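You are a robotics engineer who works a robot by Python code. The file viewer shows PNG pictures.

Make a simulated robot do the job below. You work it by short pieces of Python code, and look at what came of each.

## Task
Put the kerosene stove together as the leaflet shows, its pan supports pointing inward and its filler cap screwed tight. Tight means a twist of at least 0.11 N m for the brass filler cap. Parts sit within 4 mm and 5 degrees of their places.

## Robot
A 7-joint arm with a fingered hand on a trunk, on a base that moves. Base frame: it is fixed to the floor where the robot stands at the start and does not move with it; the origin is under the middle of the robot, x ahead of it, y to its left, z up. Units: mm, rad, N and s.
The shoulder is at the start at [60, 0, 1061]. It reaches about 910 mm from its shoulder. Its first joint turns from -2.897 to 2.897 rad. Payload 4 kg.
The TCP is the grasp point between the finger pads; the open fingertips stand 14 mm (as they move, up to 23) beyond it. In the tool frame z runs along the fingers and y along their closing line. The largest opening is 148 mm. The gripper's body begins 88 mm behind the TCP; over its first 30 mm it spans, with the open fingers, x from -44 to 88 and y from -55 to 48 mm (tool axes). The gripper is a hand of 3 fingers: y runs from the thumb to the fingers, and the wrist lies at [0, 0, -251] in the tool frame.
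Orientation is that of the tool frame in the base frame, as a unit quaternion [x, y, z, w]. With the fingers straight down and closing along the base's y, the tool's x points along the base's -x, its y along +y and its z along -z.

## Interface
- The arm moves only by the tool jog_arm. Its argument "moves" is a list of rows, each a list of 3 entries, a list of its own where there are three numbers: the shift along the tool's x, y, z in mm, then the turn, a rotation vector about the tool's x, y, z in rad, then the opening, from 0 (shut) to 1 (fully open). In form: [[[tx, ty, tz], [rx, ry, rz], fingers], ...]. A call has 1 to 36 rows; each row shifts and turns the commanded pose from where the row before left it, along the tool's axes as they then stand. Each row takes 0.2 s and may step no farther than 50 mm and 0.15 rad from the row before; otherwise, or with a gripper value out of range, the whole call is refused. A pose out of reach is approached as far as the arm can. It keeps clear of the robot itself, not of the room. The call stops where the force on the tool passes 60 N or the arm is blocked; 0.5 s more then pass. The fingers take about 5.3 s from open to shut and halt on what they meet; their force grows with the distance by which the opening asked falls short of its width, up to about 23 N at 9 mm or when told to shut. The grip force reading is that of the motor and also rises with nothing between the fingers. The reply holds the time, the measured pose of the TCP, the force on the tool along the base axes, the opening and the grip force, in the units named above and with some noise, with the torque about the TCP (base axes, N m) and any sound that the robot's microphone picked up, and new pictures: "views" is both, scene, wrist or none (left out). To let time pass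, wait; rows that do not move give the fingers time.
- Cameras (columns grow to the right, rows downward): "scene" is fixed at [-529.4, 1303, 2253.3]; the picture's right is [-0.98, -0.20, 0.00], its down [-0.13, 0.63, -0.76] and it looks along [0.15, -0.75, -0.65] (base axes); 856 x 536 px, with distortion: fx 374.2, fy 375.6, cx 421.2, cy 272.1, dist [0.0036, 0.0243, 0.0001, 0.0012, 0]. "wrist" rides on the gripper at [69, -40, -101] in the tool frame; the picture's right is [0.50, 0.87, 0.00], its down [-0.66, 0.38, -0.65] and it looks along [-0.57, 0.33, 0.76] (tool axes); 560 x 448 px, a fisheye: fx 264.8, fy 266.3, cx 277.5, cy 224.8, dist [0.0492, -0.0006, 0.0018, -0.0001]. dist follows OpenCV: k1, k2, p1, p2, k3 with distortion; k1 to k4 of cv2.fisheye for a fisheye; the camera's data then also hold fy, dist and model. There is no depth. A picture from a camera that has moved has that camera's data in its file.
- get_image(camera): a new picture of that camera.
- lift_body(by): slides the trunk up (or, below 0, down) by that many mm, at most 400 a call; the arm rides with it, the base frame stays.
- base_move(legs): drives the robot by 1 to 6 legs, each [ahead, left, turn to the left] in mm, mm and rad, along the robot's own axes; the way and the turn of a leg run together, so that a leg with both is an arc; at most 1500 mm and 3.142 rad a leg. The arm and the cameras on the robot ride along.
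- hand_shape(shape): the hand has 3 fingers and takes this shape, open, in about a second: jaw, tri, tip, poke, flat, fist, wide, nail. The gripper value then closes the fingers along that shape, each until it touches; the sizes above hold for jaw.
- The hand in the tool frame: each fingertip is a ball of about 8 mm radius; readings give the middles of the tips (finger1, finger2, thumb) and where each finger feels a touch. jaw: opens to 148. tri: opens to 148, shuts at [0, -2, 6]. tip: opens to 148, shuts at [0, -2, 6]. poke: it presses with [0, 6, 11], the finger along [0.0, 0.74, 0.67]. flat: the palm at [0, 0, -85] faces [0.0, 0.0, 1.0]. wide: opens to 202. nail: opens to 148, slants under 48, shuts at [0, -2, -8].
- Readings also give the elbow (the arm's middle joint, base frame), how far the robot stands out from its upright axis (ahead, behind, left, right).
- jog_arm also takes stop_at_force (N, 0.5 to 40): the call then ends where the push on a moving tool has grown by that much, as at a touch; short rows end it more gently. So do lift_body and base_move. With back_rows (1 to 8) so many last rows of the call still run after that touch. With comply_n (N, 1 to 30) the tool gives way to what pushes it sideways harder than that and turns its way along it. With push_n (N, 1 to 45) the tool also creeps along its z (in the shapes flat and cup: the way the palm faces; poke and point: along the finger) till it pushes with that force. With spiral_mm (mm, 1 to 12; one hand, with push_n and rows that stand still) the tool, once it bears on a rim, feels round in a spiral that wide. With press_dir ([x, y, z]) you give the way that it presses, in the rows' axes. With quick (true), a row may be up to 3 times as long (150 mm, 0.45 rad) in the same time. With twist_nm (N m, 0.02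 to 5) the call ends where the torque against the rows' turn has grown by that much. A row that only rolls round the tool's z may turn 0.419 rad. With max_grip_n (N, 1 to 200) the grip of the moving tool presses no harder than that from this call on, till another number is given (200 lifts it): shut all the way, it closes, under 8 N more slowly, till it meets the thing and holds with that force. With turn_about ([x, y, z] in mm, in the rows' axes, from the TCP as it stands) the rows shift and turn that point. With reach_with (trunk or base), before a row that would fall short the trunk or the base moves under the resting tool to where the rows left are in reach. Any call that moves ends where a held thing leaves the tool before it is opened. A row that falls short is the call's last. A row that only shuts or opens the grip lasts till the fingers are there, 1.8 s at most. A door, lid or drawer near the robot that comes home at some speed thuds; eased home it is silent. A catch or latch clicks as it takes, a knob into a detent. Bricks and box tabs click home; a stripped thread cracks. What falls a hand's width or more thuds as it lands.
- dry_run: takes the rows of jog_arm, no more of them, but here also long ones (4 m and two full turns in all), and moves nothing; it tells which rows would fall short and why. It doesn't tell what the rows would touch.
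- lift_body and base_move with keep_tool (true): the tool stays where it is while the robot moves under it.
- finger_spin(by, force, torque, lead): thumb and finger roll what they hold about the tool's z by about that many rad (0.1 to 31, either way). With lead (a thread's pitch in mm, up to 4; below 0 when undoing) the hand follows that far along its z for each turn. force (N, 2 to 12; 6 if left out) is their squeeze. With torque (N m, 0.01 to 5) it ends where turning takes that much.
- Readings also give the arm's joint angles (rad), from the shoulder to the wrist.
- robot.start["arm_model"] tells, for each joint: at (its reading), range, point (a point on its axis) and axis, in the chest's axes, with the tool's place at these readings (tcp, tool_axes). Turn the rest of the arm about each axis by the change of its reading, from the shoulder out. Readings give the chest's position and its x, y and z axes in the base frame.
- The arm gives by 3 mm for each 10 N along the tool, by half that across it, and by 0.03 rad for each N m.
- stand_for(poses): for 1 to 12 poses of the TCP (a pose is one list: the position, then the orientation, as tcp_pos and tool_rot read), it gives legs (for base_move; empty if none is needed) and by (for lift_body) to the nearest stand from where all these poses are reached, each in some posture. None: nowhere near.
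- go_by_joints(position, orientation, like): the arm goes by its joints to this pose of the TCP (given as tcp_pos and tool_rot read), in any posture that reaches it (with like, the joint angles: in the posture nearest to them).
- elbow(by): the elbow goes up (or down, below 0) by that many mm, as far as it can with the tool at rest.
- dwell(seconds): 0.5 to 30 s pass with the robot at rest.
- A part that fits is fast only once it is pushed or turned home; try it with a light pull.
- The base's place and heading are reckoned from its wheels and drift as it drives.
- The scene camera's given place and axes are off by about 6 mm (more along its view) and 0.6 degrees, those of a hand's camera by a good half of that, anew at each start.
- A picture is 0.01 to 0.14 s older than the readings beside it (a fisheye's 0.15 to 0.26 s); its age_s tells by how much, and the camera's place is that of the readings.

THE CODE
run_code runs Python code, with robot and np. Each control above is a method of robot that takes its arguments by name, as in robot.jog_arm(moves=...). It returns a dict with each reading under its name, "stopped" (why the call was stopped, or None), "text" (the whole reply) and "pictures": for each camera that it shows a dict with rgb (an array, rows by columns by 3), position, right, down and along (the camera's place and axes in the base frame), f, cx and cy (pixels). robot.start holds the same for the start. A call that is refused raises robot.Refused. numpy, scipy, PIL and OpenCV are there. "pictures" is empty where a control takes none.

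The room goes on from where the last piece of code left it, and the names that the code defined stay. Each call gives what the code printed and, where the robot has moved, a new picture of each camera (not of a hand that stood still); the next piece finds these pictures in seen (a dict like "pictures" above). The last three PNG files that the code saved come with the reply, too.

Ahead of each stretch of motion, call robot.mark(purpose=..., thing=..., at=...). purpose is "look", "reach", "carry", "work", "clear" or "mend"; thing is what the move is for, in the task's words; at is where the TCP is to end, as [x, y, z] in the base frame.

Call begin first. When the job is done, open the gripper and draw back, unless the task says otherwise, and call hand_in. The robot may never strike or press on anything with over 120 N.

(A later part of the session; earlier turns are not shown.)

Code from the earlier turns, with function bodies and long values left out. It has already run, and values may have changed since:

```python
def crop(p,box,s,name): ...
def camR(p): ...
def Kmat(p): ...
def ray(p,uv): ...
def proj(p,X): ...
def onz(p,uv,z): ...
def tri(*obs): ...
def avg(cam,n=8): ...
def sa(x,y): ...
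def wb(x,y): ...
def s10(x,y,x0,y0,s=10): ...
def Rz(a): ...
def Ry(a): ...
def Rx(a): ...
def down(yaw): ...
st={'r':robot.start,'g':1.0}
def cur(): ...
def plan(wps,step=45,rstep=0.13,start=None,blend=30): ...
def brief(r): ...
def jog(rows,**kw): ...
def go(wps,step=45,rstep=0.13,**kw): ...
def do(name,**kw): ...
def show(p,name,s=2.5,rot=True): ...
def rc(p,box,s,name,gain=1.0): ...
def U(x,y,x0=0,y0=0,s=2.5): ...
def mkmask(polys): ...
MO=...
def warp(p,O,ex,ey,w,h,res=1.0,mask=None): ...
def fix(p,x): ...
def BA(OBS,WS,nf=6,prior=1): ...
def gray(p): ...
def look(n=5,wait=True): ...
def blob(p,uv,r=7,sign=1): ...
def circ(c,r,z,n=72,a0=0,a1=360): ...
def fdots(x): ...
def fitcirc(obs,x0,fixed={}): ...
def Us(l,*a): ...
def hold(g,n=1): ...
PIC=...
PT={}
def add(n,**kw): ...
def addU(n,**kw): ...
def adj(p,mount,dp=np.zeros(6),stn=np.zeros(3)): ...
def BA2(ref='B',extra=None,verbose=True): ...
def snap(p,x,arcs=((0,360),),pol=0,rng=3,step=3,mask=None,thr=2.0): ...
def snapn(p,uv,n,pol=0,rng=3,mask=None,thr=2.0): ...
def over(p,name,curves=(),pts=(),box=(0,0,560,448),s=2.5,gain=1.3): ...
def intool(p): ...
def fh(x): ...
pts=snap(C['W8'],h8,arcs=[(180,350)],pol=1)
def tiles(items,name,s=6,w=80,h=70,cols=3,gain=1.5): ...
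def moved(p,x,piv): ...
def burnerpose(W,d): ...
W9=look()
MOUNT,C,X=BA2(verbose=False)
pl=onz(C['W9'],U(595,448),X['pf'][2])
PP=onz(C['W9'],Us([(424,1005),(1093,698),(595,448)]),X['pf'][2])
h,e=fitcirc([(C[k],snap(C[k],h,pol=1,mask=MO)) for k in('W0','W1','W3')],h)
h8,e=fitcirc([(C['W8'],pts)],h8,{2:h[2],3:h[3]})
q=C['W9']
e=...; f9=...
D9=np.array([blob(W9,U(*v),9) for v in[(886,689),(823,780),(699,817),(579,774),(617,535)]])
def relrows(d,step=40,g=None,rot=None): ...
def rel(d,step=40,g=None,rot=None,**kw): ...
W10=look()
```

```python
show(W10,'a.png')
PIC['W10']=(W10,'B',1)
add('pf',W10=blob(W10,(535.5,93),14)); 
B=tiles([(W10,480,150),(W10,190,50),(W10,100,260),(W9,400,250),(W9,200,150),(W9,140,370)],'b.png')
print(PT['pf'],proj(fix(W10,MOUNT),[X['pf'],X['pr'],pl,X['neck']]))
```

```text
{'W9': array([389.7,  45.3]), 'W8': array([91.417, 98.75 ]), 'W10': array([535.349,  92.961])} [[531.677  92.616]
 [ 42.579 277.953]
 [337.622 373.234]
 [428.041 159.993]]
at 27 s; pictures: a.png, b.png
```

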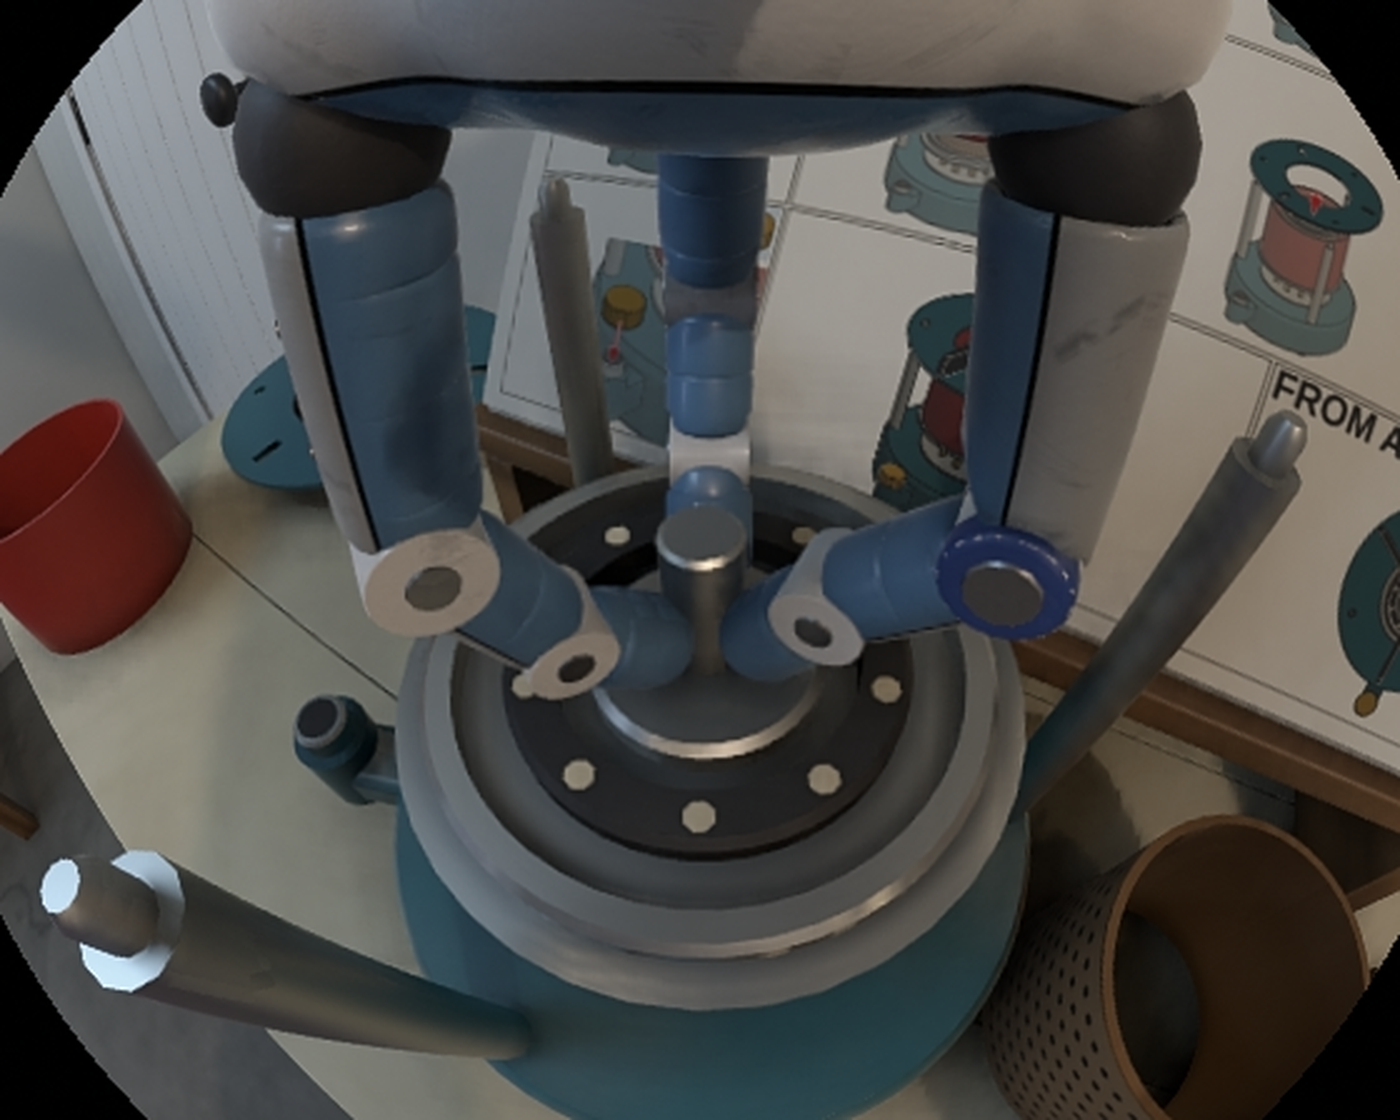

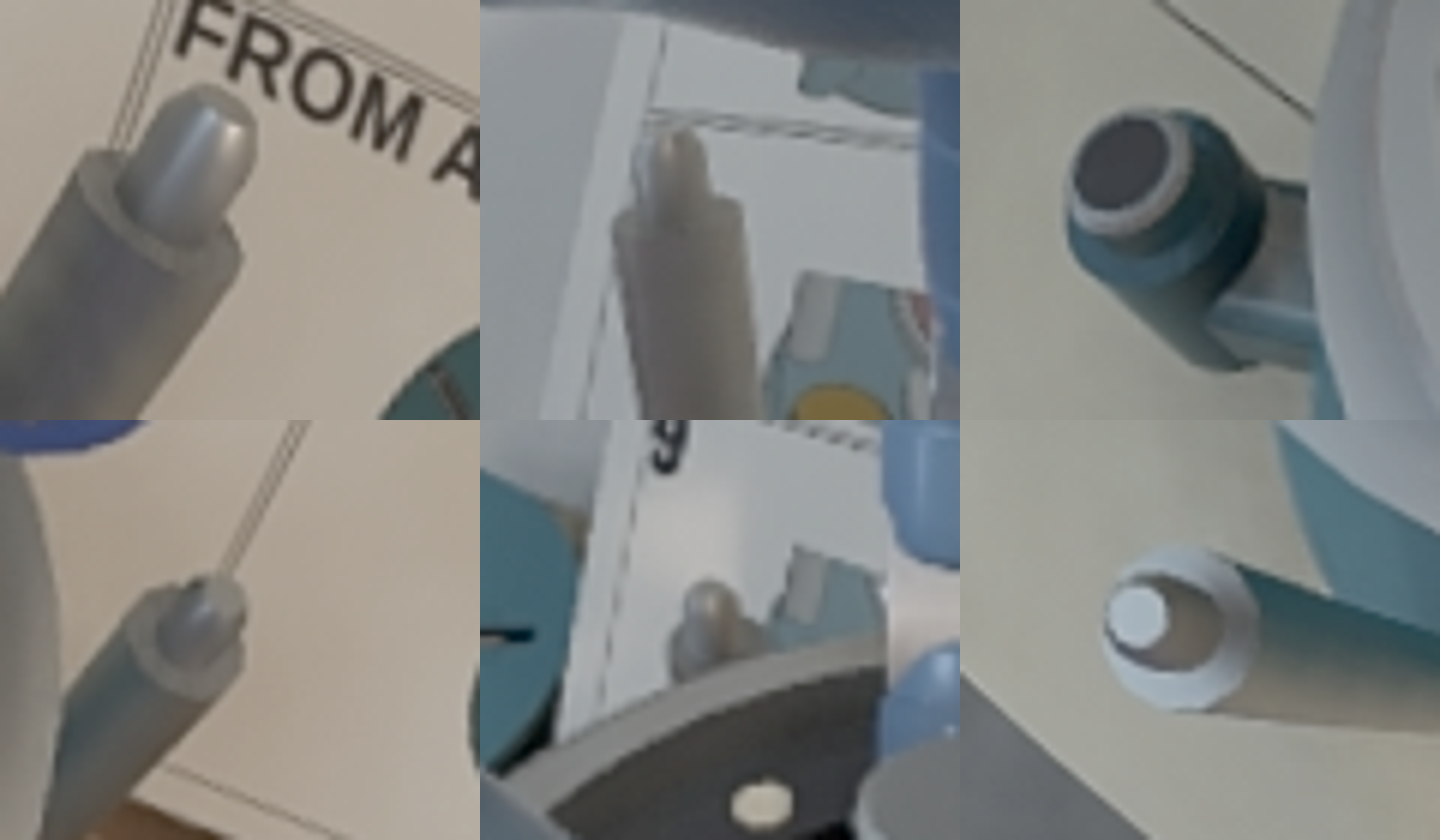

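```python
add('pf',W9=B(1139,617)); add('pr',W10=B(218,100),W9=B(221,595)); add('pl',W10=B(670,132),W9=B(705,588)); add('neck',W10=B(1124,163))
add('frameL',W10=U(503,394)); del PT['ledgeL']
addU('FA',W10=(1273,362),W9=(1152,561),W8=(1240,508))
# tactile constraint: held stem's axis
def extra(m):
    q=fix(W9,m); t,R=W9['tcp']; Y=onz(q,D9,t[2]-20.5)
    return []
MOUNT,C,X=BA2(verbose=False)
PP=np.array([X[k] for k in('pf','pr','pl')]); TC=PP.mean(0); print(PP,TC,np.linalg.norm(PP-TC,axis=1),np.degrees(np.arctan2(*(PP-TC).T[1::-1])),X['neck'])
q=C['W10']; print(fitcirc([(q,D9)],[691,5,937,39.4],{3:39.4}), cur()[0]+cur()[1]@[-0.6,2.2,5])
print(onz(q,Us([(1060,648),(1380,778),(490,437)]),900.5))
```

```text
mount deg [ 0.155  0.032 -0.081] [ 3.1    2.716  2.475 -0.006] sd [0.098 0.087 0.092] [1.699 2.822 2.941 0.002] stn [ 2.512 -0.281 -0.   ] chi 0.8241734473852339
[[ 598.805   19.721 1008.783]
 [ 727.807  -81.194 1009.576]
 [ 750.944   79.976 1009.538]] [ 692.519    6.168 1009.299] [94.69  94.22  94.134] [171.771 -68.005  51.636] [641.173 132.438 869.239]
(array([693.86,   7.46, 936.94,  39.4 ]), 0.44) [694.146   6.786 952.459]
[[ 761.443  -77.336  900.5  ]
 [ 760.826 -204.016  900.5  ]
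 [ 761.158  141.451  900.5  ]]
at 27 s; pictures: none, as the robot has not moved
```

```python
p,R=cur()
rows=plan([(p+[-2,-0.9,-6],),(p+[-2,-0.9,-22],)],step=3)
r=jog(rows,stop_at_force=2.5); W11=look(); brief(st['r'])
```

```text
t 29.4 pos [690.8, 0.5, 944.3] yaw/ry/rx [-1.94 -0.94  1.24] F [0.2, 0.5, -1.8] T [0.01, -0.02, 0.01] gap 12.3 grip 23.3 stop stopped in row 8: the force on the tool changed by as much as was asked; the commanded pose now lies on the row's line, as far along as the tool got
   q [-0.475, 0.445, -0.007, 1.731, 0.017, 0.941, -1.075] tips [[11.1, 7.4, 5.9], [-11.7, 8.1, 4.8], [-0.8, -10.6, 3.8]] {'touch': [[6.6, 5.3, 5.1], [-7.9, 6.1, 6.2], [-1.0, -6.2, 4.8]], "joints allow a turn about the tool's z of": [4.887, -2.793], 'stopped in row 8': "the force on the tool changed by as much as was asked; the commanded pose now lies on the row's line, as far along as the tool got"}
t 29.9 pos [690.3, 0.8, 944.2] yaw/ry/rx [-1.94 -1.05  1.24] F [0.7, 1.8, -0.8] T [0.02, -0.05, -0.02] gap 12.3 grip 23.5 stop None
   q [-0.476, 0.445, -0.007, 1.733, 0.017, 0.939, -1.073] tips [[11.1, 7.4, 5.9], [-11.7, 8.1, 4.8], [0.6, -9.6, 4.6]] {'mean force': [1.14, 0.7, -0.8], 'touch': [[6.5, 5.4, 5.9], [-7.8, 6.1, 5.2], [-0.5, -5.8, 4.3]]}
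at 30 s; pictures: scene, wrist
```

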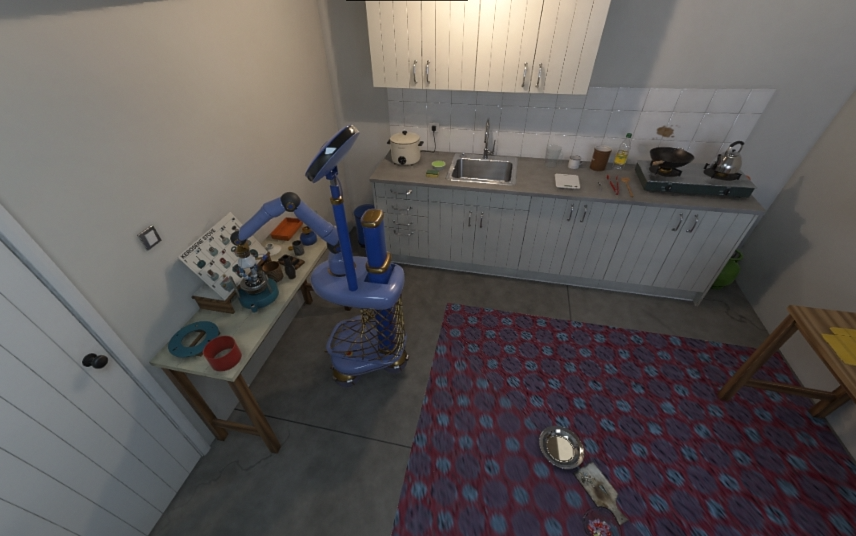

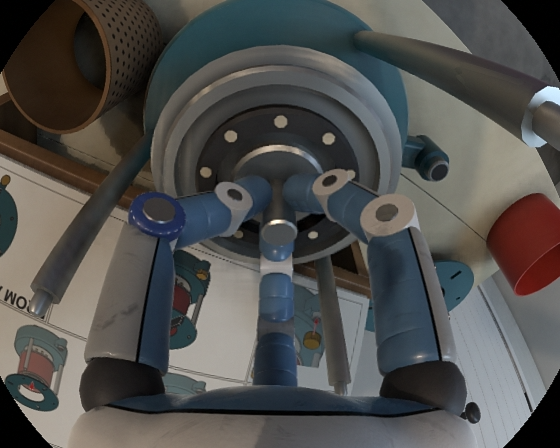

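```python
p,R=cur()
rows=plan([(p+[0.8,2.3,-1],),(p+[0.8,2.3,-11],)],step=2.2)
r=jog(rows,stop_at_force=3.5); W11=look(); brief(st['r'])
```

```text
t 31.1 pos [689.7, 3.3, 942.2] yaw/ry/rx [-2.05 -1.05  1.13] F [0.7, -0.5, -2.6] T [-0.04, -0.03, -0.03] gap 12.2 grip 22.7 stop stopped in row 3: the force on the tool changed by as much as was asked; the commanded pose now lies on the row's line, as far along as the tool got
   q [-0.48, 0.454, -0.005, 1.723, 0.016, 0.941, -1.068] tips [[11.1, 7.4, 5.9], [-11.7, 8.1, 4.8], [0.0, -11.7, 4.9]] {'touch': [[5.9, 5.4, 4.8], [-8.7, 6.1, 5.1], [0.2, -6.4, 5.1]], "joints allow a turn about the tool's z of": [4.887, -2.793], 'stopped in row 3': "the force on the tool changed by as much as was asked; the commanded pose now lies on the row's line, as far along as the tool got"}
t 31.6 pos [689.2, 3.3, 942.3] yaw/ry/rx [-2.05 -1.05  1.13] F [0.0, -0.4, -2.1] T [-0.01, -0.03, -0.01] gap 12.2 grip 23.0 stop None
   q [-0.48, 0.452, -0.005, 1.726, 0.016, 0.939, -1.066] tips [[11.1, 7.4, 5.9], [-11.7, 8.1, 4.8], [0.0, -11.7, 4.9]] {'mean force': [0.71, -0.26, -2.12], 'touch': [[6.2, 5.8, 4.4], [-7.9, 5.8, 5.0], [-0.5, -5.7, 5.2]]}
at 32 s; pictures: scene, wrist
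```

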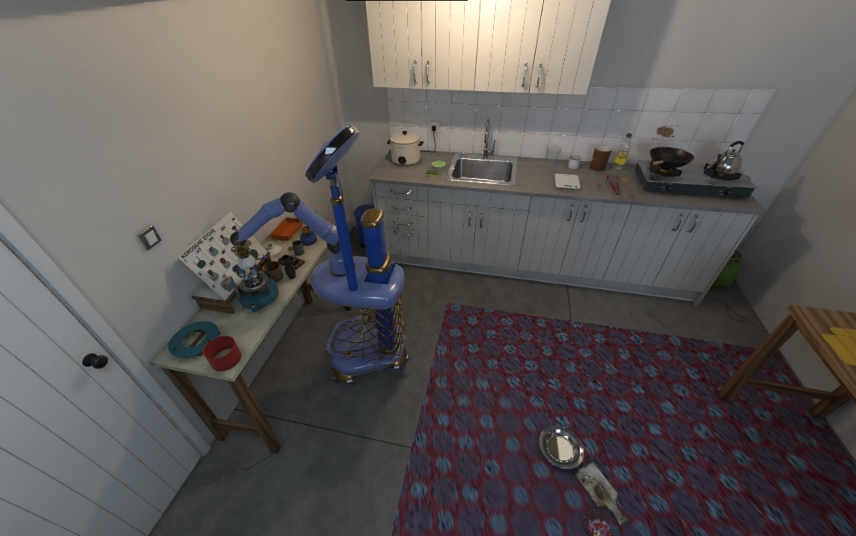

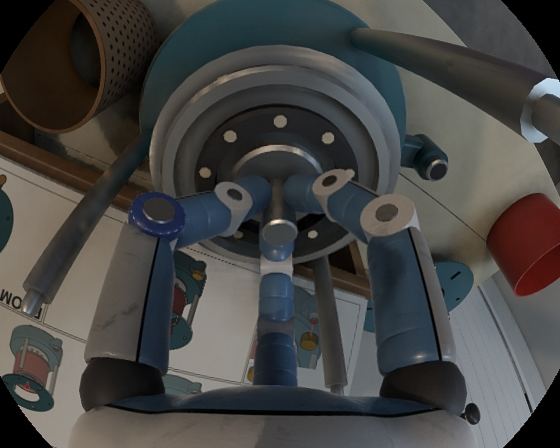

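```python
p,R=cur()
rows=plan([(p+[1.0,0,-9],)],step=2.2)
r=jog(rows,stop_at_force=5); W11=look(); brief(st['r'])
```

```text
t 33.0 pos [690.5, 4.1, 934.0] yaw/ry/rx [-2.05 -1.05  1.13] F [-0.2, -0.6, -1.3] T [0.07, 0.0, -0.03] gap 12.2 grip 23.4 stop None
   q [-0.478, 0.466, -0.003, 1.731, 0.016, 0.922, -1.07] tips [[11.1, 7.4, 5.9], [-11.7, 8.1, 4.8], [0.0, -11.7, 4.9]] {'touch': [[5.3, 5.0, 4.7], [-7.4, 6.5, 4.6], [0.2, -6.7, 5.5]], "joints allow a turn about the tool's z of": [4.887, -2.793]}
t 33.5 pos [690.4, 4.1, 934.1] yaw/ry/rx [-2.05 -1.05  1.13] F [-0.4, 0.3, -2.6] T [0.02, -0.01, 0.01] gap 12.2 grip 23.3 stop None
   q [-0.478, 0.466, -0.003, 1.731, 0.016, 0.922, -1.07] tips [[11.1, 7.4, 5.9], [-11.7, 8.1, 4.8], [0.0, -11.7, 4.9]] {'mean force': [0.1, 0.05, -1.93], 'touch': [[5.9, 4.8, 4.9], [-7.6, 6.0, 4.5], [0.5, -6.3, 4.7]]}
at 33 s; pictures: scene, wrist
```

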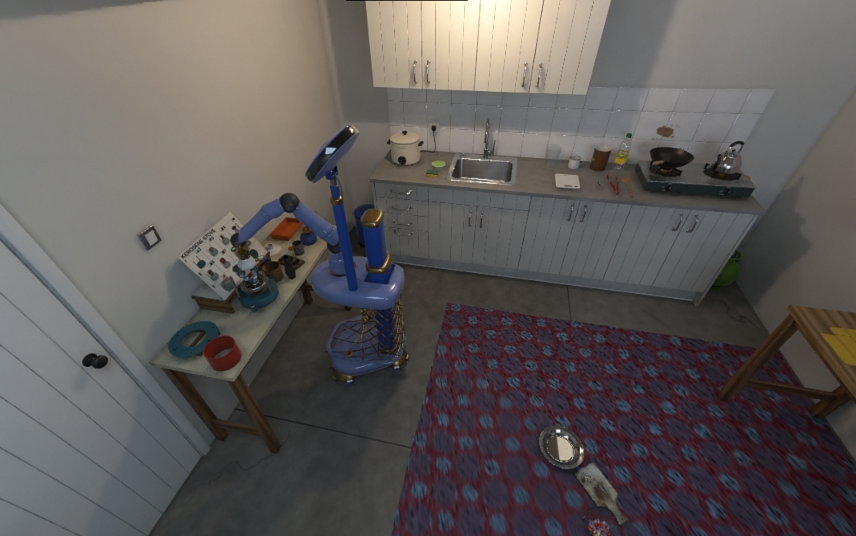

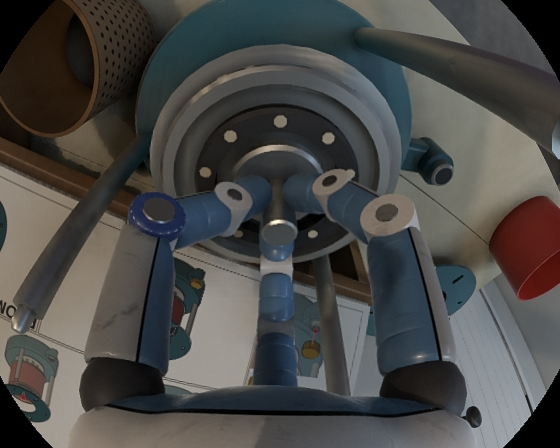

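```python
p,R=cur()
rows=plan([(p+[0,0,-18],)],step=2)
r=jog(rows,stop_at_force=3.5); W12=look(); brief(st['r']); show(W12,'a.png')
```

```text
t 35.0 pos [690.0, 4.2, 928.5] yaw/ry/rx [-2.05 -0.94  1.24] F [-0.9, -0.6, -1.7] T [0.0, -0.04, 0.01] gap 12.1 grip 23.2 stop stopped in row 5: the force on the tool changed by as much as was asked; the commanded pose now lies on the row's line, as far along as the tool got
   q [-0.478, 0.473, -0.002, 1.742, 0.016, 0.902, -1.068] tips [[11.1, 7.4, 5.9], [-11.7, 8.1, 4.8], [0.2, -10.7, 4.8]] {'touch': [[6.9, 4.6, 4.6], [-8.1, 6.2, 4.8], [0.3, -5.9, 4.0]], "joints allow a turn about the tool's z of": [4.887, -2.793], 'stopped in row 5': "the force on the tool changed by as much as was asked; the commanded pose now lies on the row's line, as far along as the tool got"}
t 35.5 pos [691.0, 3.5, 928.4] yaw/ry/rx [-2.05 -0.94  1.24] F [0.0, 0.9, -1.6] T [-0.02, -0.03, 0.0] gap 12.1 grip 23.1 stop None
   q [-0.476, 0.473, -0.002, 1.742, 0.016, 0.902, -1.07] tips [[11.1, 7.4, 5.9], [-11.7, 8.1, 4.8], [0.2, -10.7, 4.8]] {'mean force': [-0.16, -0.13, -1.68], 'touch': [[6.7, 5.4, 4.7], [-8.0, 5.5, 4.8], [-0.3, -6.5, 5.2]]}
at 35 s; pictures: scene, wrist, a.png
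```

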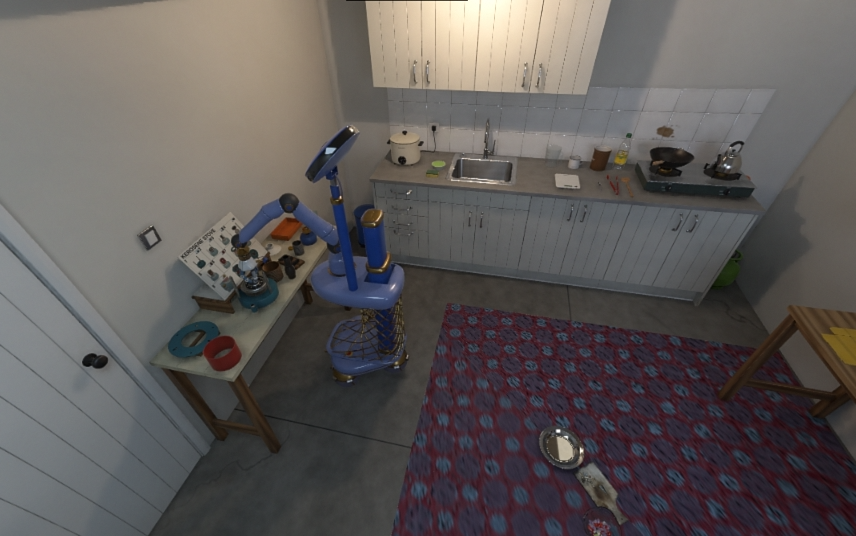

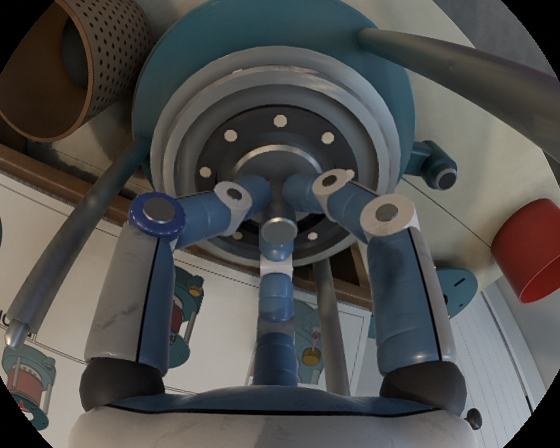

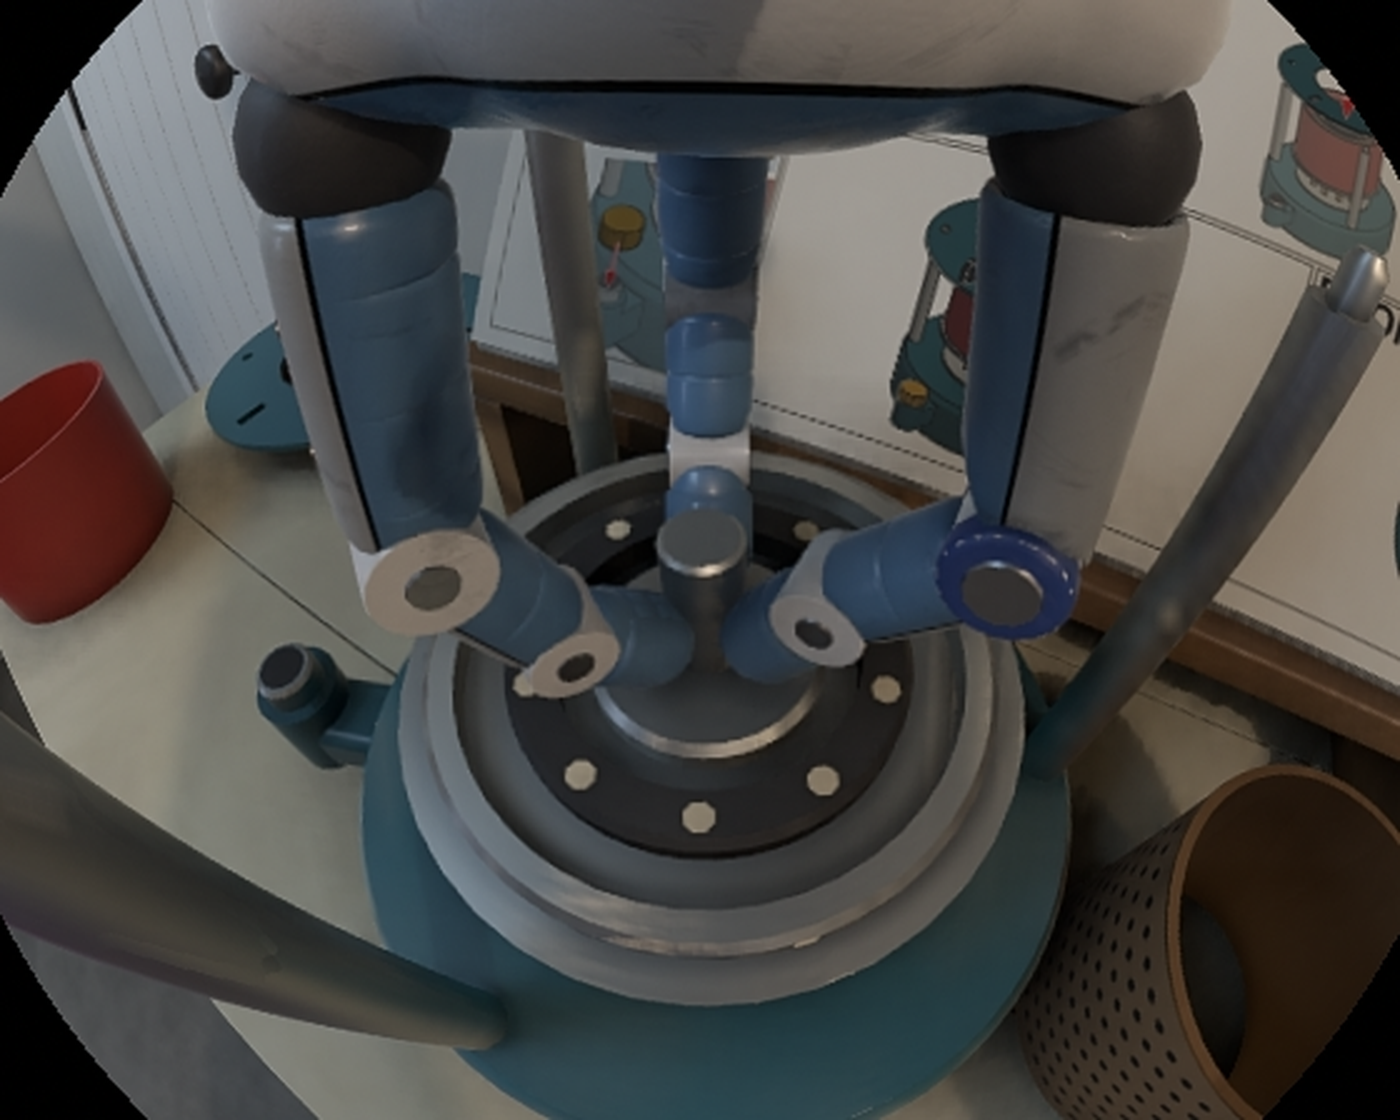

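```python
robot.mark(purpose='mend',thing='tank, shifted under the leaflet ledge',at=[672,4,929])
r=rel((-12,0,0.5),2,stop_at_force=7); W13=look(); brief(st['r'])
def neckpos(W,guess):
    q=fix(W,MOUNT); uv=blob(W,proj(q,guess)[0],11,-1); return onz(q,uv,X['neck'][2])
show(W13,'a.png')
```

```text
t 37.2 pos [686.8, 3.4, 929.8] yaw/ry/rx [-2.16 -1.28  1.12] F [3.1, -0.7, -0.8] T [-0.03, -0.11, 0.0] gap 12.1 grip 22.9 stop stopped in row 6: the force on the tool changed by as much as was asked; the commanded pose now lies on the row's line, as far along as the tool got
   q [-0.483, 0.459, -0.002, 1.759, 0.01, 0.895, -1.058] tips [[11.1, 7.4, 5.9], [-11.7, 8.1, 4.8], [0.2, -10.7, 4.8]] {'touch': [[6.4, 4.6, 5.7], [-7.8, 6.0, 4.8], [-0.4, -5.9, 5.0]], "joints allow a turn about the tool's z of": [4.887, -2.793], 'stopped in row 6': "the force on the tool changed by as much as was asked; the commanded pose now lies on the row's line, as far along as the tool got"}
t 37.7 pos [687.2, 3.8, 929.4] yaw/ry/rx [-2.16 -1.28  1.12] F [4.0, -0.7, 1.0] T [0.0, -0.12, -0.03] gap 12.2 grip 23.8 stop None
   q [-0.483, 0.461, -0.002, 1.758, 0.01, 0.895, -1.056] tips [[11.1, 7.4, 5.9], [-11.7, 8.1, 4.8], [0.2, -10.7, 4.8]] {'mean force': [3.81, -0.71, 0.55], 'touch': [[5.1, 5.7, 5.3], [-8.2, 5.8, 4.8], [0.6, -5.6, 5.4]]}
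at 38 s; pictures: scene, wrist, a.png
```

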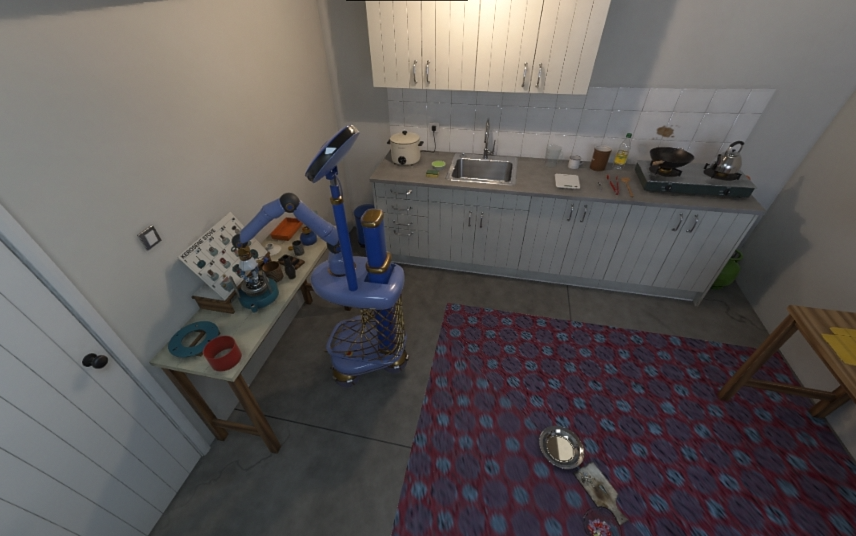

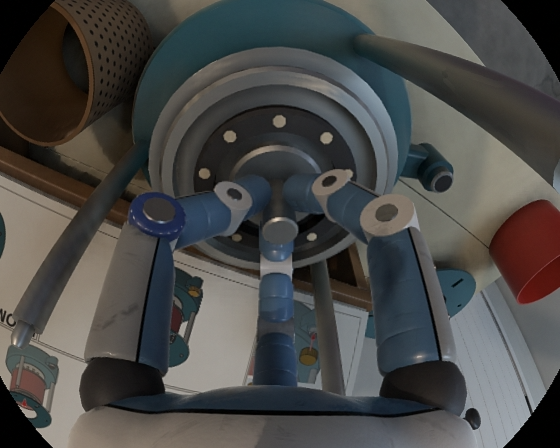

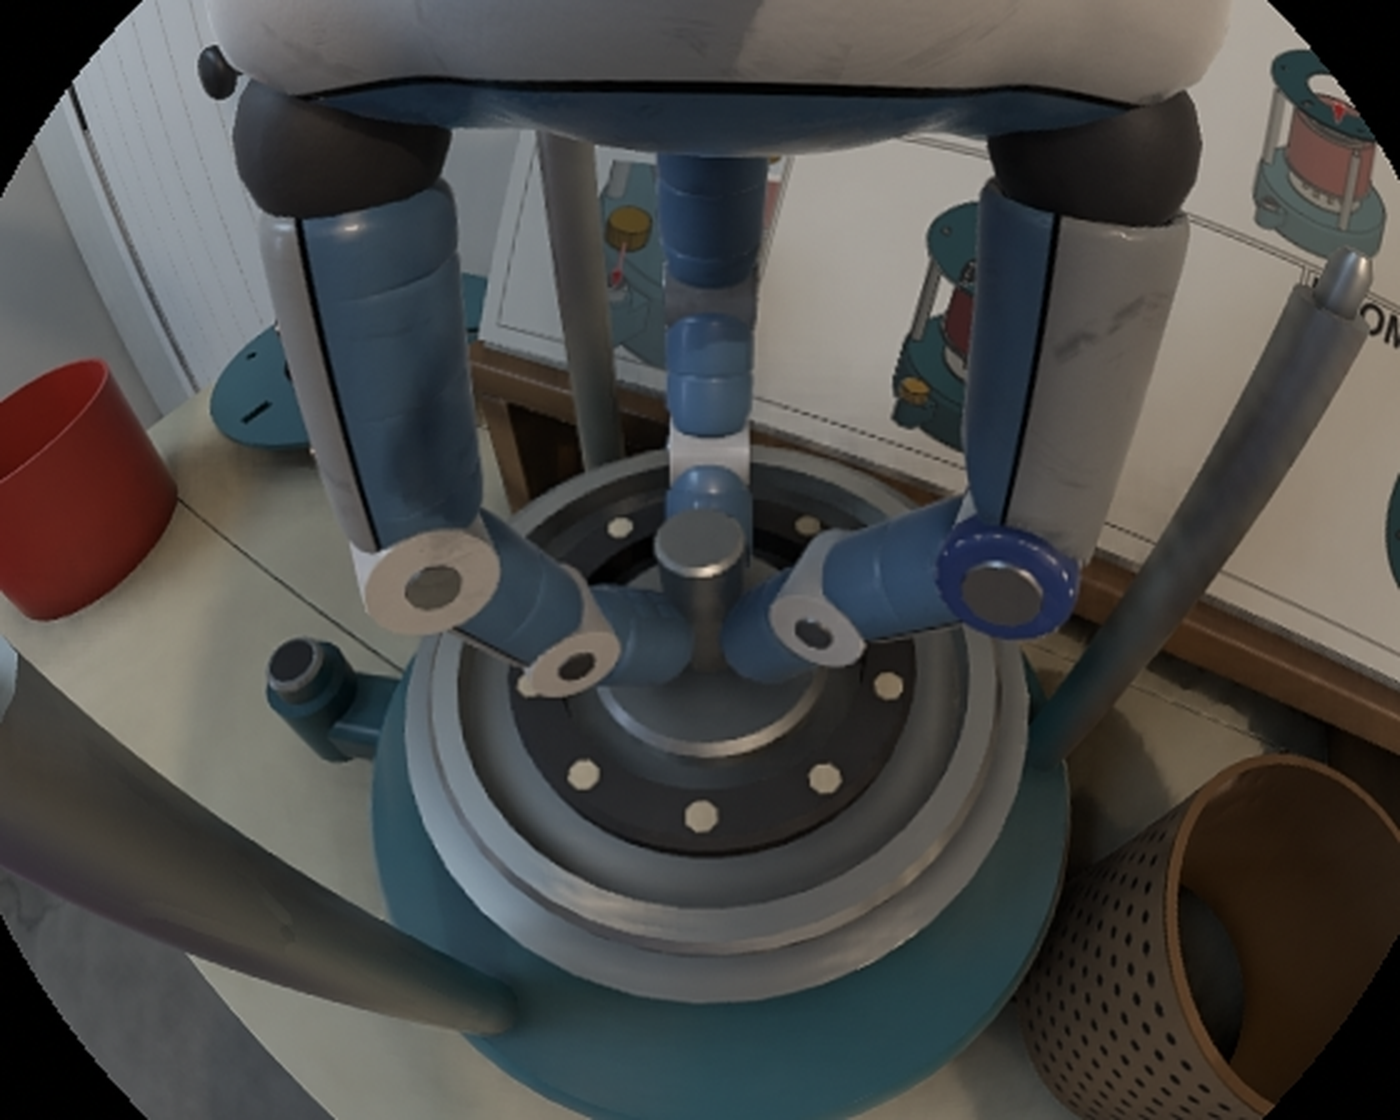

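```python
r=rel((-12,0,1),2,stop_at_force=10); W14=look(); brief(st['r'])
print(neckpos(W12,X['neck']),neckpos(W13,X['neck']),neckpos(W14,X['neck']-[3,0,0]))
show(W14,'a.png')
```

```text
t 39.8 pos [681.5, 3.1, 933.9] yaw/ry/rx [-2.04 -2.08  1.22] F [2.9, -0.3, -0.7] T [-0.04, -0.13, -0.01] gap 12.3 grip 23.0 stop stopped in row 7: the force on the tool changed by as much as was asked; the commanded pose now lies on the row's line, as far along as the tool got
   q [-0.49, 0.429, -0.002, 1.792, 0.003, 0.876, -1.045] tips [[11.1, 7.4, 5.9], [-11.7, 8.1, 4.8], [0.2, -10.7, 4.8]] {'touch': [[6.6, 5.2, 5.0], [-7.9, 5.6, 5.3], [-0.5, -5.9, 5.2]], "joints allow a turn about the tool's z of": [4.887, -2.793], 'stopped in row 7': "the force on the tool changed by as much as was asked; the commanded pose now lies on the row's line, as far along as the tool got"}
t 40.3 pos [681.6, 2.9, 933.8] yaw/ry/rx [-2.04 -2.08  1.22] F [2.5, -1.0, -0.6] T [0.01, -0.15, -0.05] gap 12.3 grip 23.5 stop None
   q [-0.49, 0.431, -0.002, 1.792, 0.003, 0.876, -1.045] tips [[11.1, 7.4, 5.9], [-11.7, 8.1, 4.8], [0.2, -10.7, 4.8]] {'mean force': [2.45, -0.49, -1.21], 'touch': [[6.2, 5.1, 6.1], [-8.4, 5.6, 6.0], [0.1, -5.6, 4.6]]}
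[640.657 131.913 869.239] [638.451 132.108 869.239] [640.426 131.21  869.239]
at 40 s; pictures: scene, wrist, a.png
```

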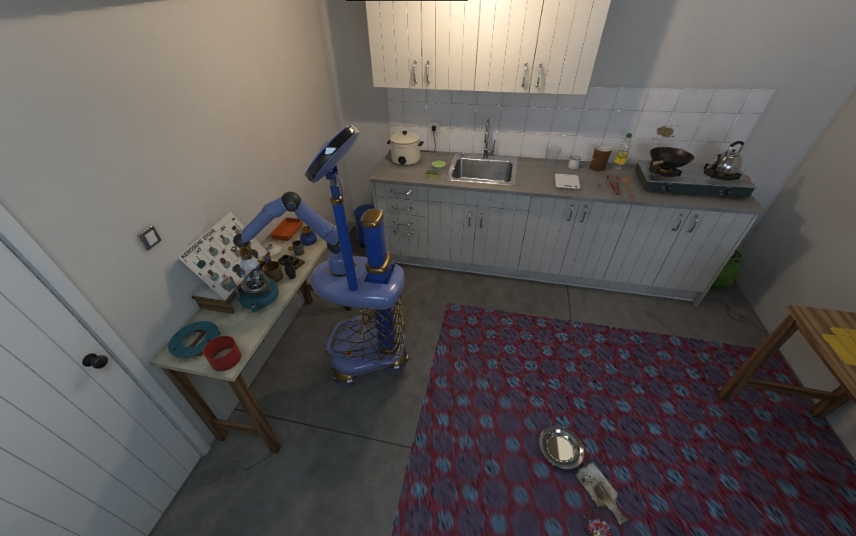

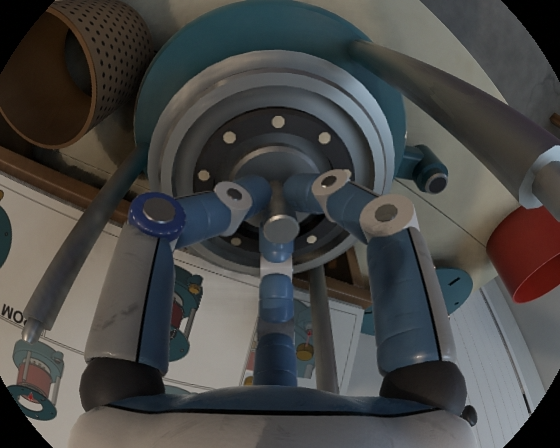

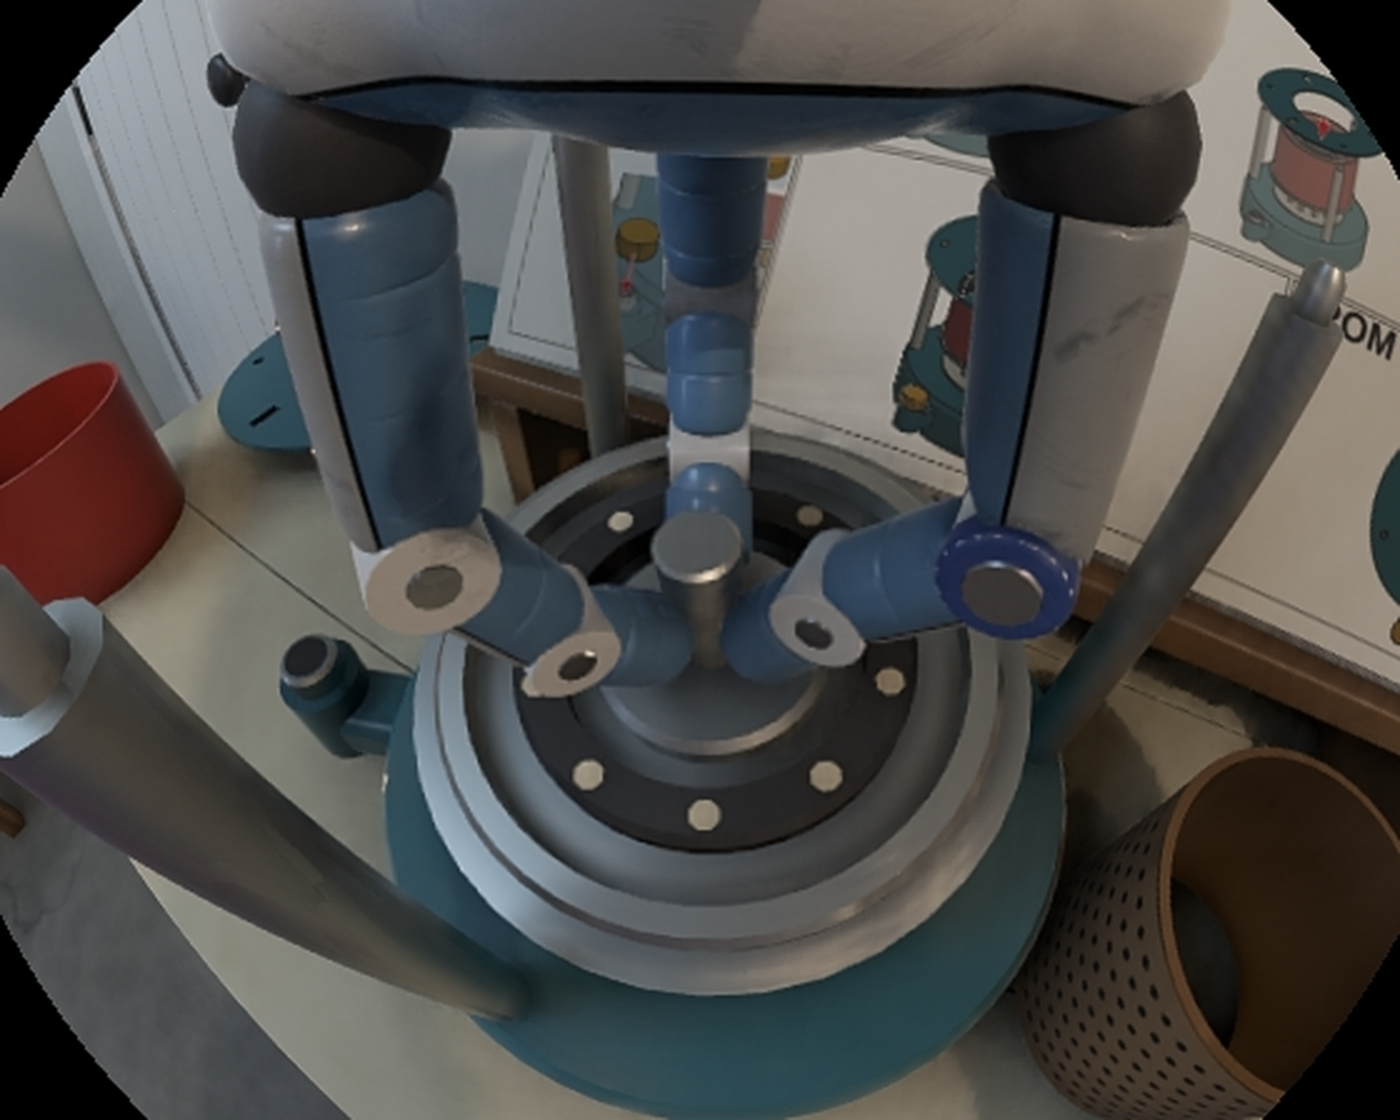

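```python
p,R=cur()
r=jog(plan([((687,4,931),),((686.5,4,924),)],step=2.5),stop_at_force=6); W15=look(); brief(st['r'])
```

```text
t 42.1 pos [685.9, 4.9, 929.8] yaw/ry/rx [-2.04 -1.97  1.23] F [2.4, -0.8, -0.4] T [-0.05, -0.05, 0.0] gap 12.4 grip 23.1 stop stopped in row 6: the force on the tool changed by as much as was asked; the commanded pose now lies on the row's line, as far along as the tool got
   q [-0.485, 0.452, 0.0, 1.77, 0.003, 0.878, -1.047] tips [[10.0, 6.5, 4.3], [-11.7, 8.1, 4.8], [0.2, -10.7, 4.8]] {'touch': [[5.7, 4.8, 4.5], [-8.2, 6.0, 4.9], [0.1, -5.7, 5.1]], "joints allow a turn about the tool's z of": [4.887, -2.793], 'stopped in row 6': "the force on the tool changed by as much as was asked; the commanded pose now lies on the row's line, as far along as the tool got"}
t 42.6 pos [685.9, 4.6, 929.7] yaw/ry/rx [-2.04 -1.97  1.23] F [3.0, -0.2, -0.6] T [-0.06, -0.04, -0.01] gap 12.4 grip 23.1 stop None
   q [-0.485, 0.452, 0.0, 1.772, 0.003, 0.876, -1.049] tips [[10.0, 6.5, 4.3], [-11.7, 8.1, 4.8], [0.2, -10.7, 4.8]] {'mean force': [2.92, -0.96, -0.07], 'touch': [[5.5, 5.5, 5.7], [-8.0, 6.3, 5.5], [0.0, -6.0, 4.9]]}
at 43 s; pictures: scene, wrist
```

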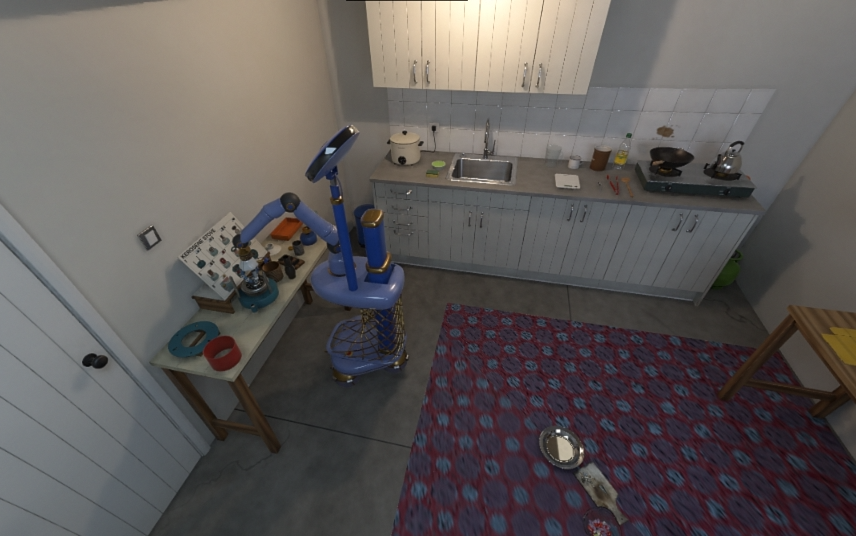

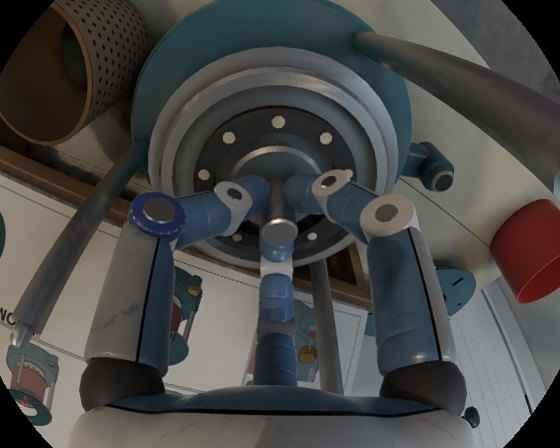

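```python
robot.mark(purpose='mend',thing='tank, by its front post',at=[598,18,945])
jog(hold(0.28,1))
go([((680,6,966),down(-12)),((655,9,968),down(-38))],step=15,rstep=0.14)
W16=look(); brief(st['r']); show(W16,'a.png')
```

```text
t 43.9 pos [684.6, 3.5, 929.8] yaw/ry/rx [-1.93 -1.86  1.34] F [0.3, -0.9, -0.1] T [-0.03, 0.03, 0.0] gap 42.0 grip 0.0 stop None
   q [-0.485, 0.452, 0.002, 1.775, 0.005, 0.876, -1.049] tips [[24.1, 14.3, 5.7], [-25.9, 15.6, 5.6], [0.9, -29.7, 5.9]] {'mean force': [1.63, -0.51, 0.33], "joints allow a turn about the tool's z of": [4.887, -2.793]}
t 45.6 pos [655.3, 9.1, 967.1] yaw/ry/rx [-38.28  -0.04   0.11] F [0.1, 0.3, 0.8] T [0.01, 0.03, 0.02] gap 41.9 grip 0.0 stop None
   q [-0.614, 0.363, -0.103, 1.782, 0.045, 0.998, -0.405] tips [[24.6, 14.7, 5.7], [-25.6, 13.4, 6.1], [0.9, -29.7, 5.9]] {"joints allow a turn about the tool's z of": [4.189, -2.793]}
t 46.1 pos [655.4, 9.2, 967.0] yaw/ry/rx [-38.17   0.    -0.  ] F [0.0, 0.4, 0.3] T [-0.02, -0.01, -0.01] gap 41.9 grip 0.2 stop None
   q [-0.614, 0.363, -0.103, 1.78, 0.045, 1.0, -0.408] tips [[24.6, 14.7, 5.7], [-25.6, 13.4, 6.1], [0.9, -29.7, 5.9]] {'mean force': [0.36, -0.15, 0.04]}
at 46 s; pictures: scene, wrist, a.png
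```

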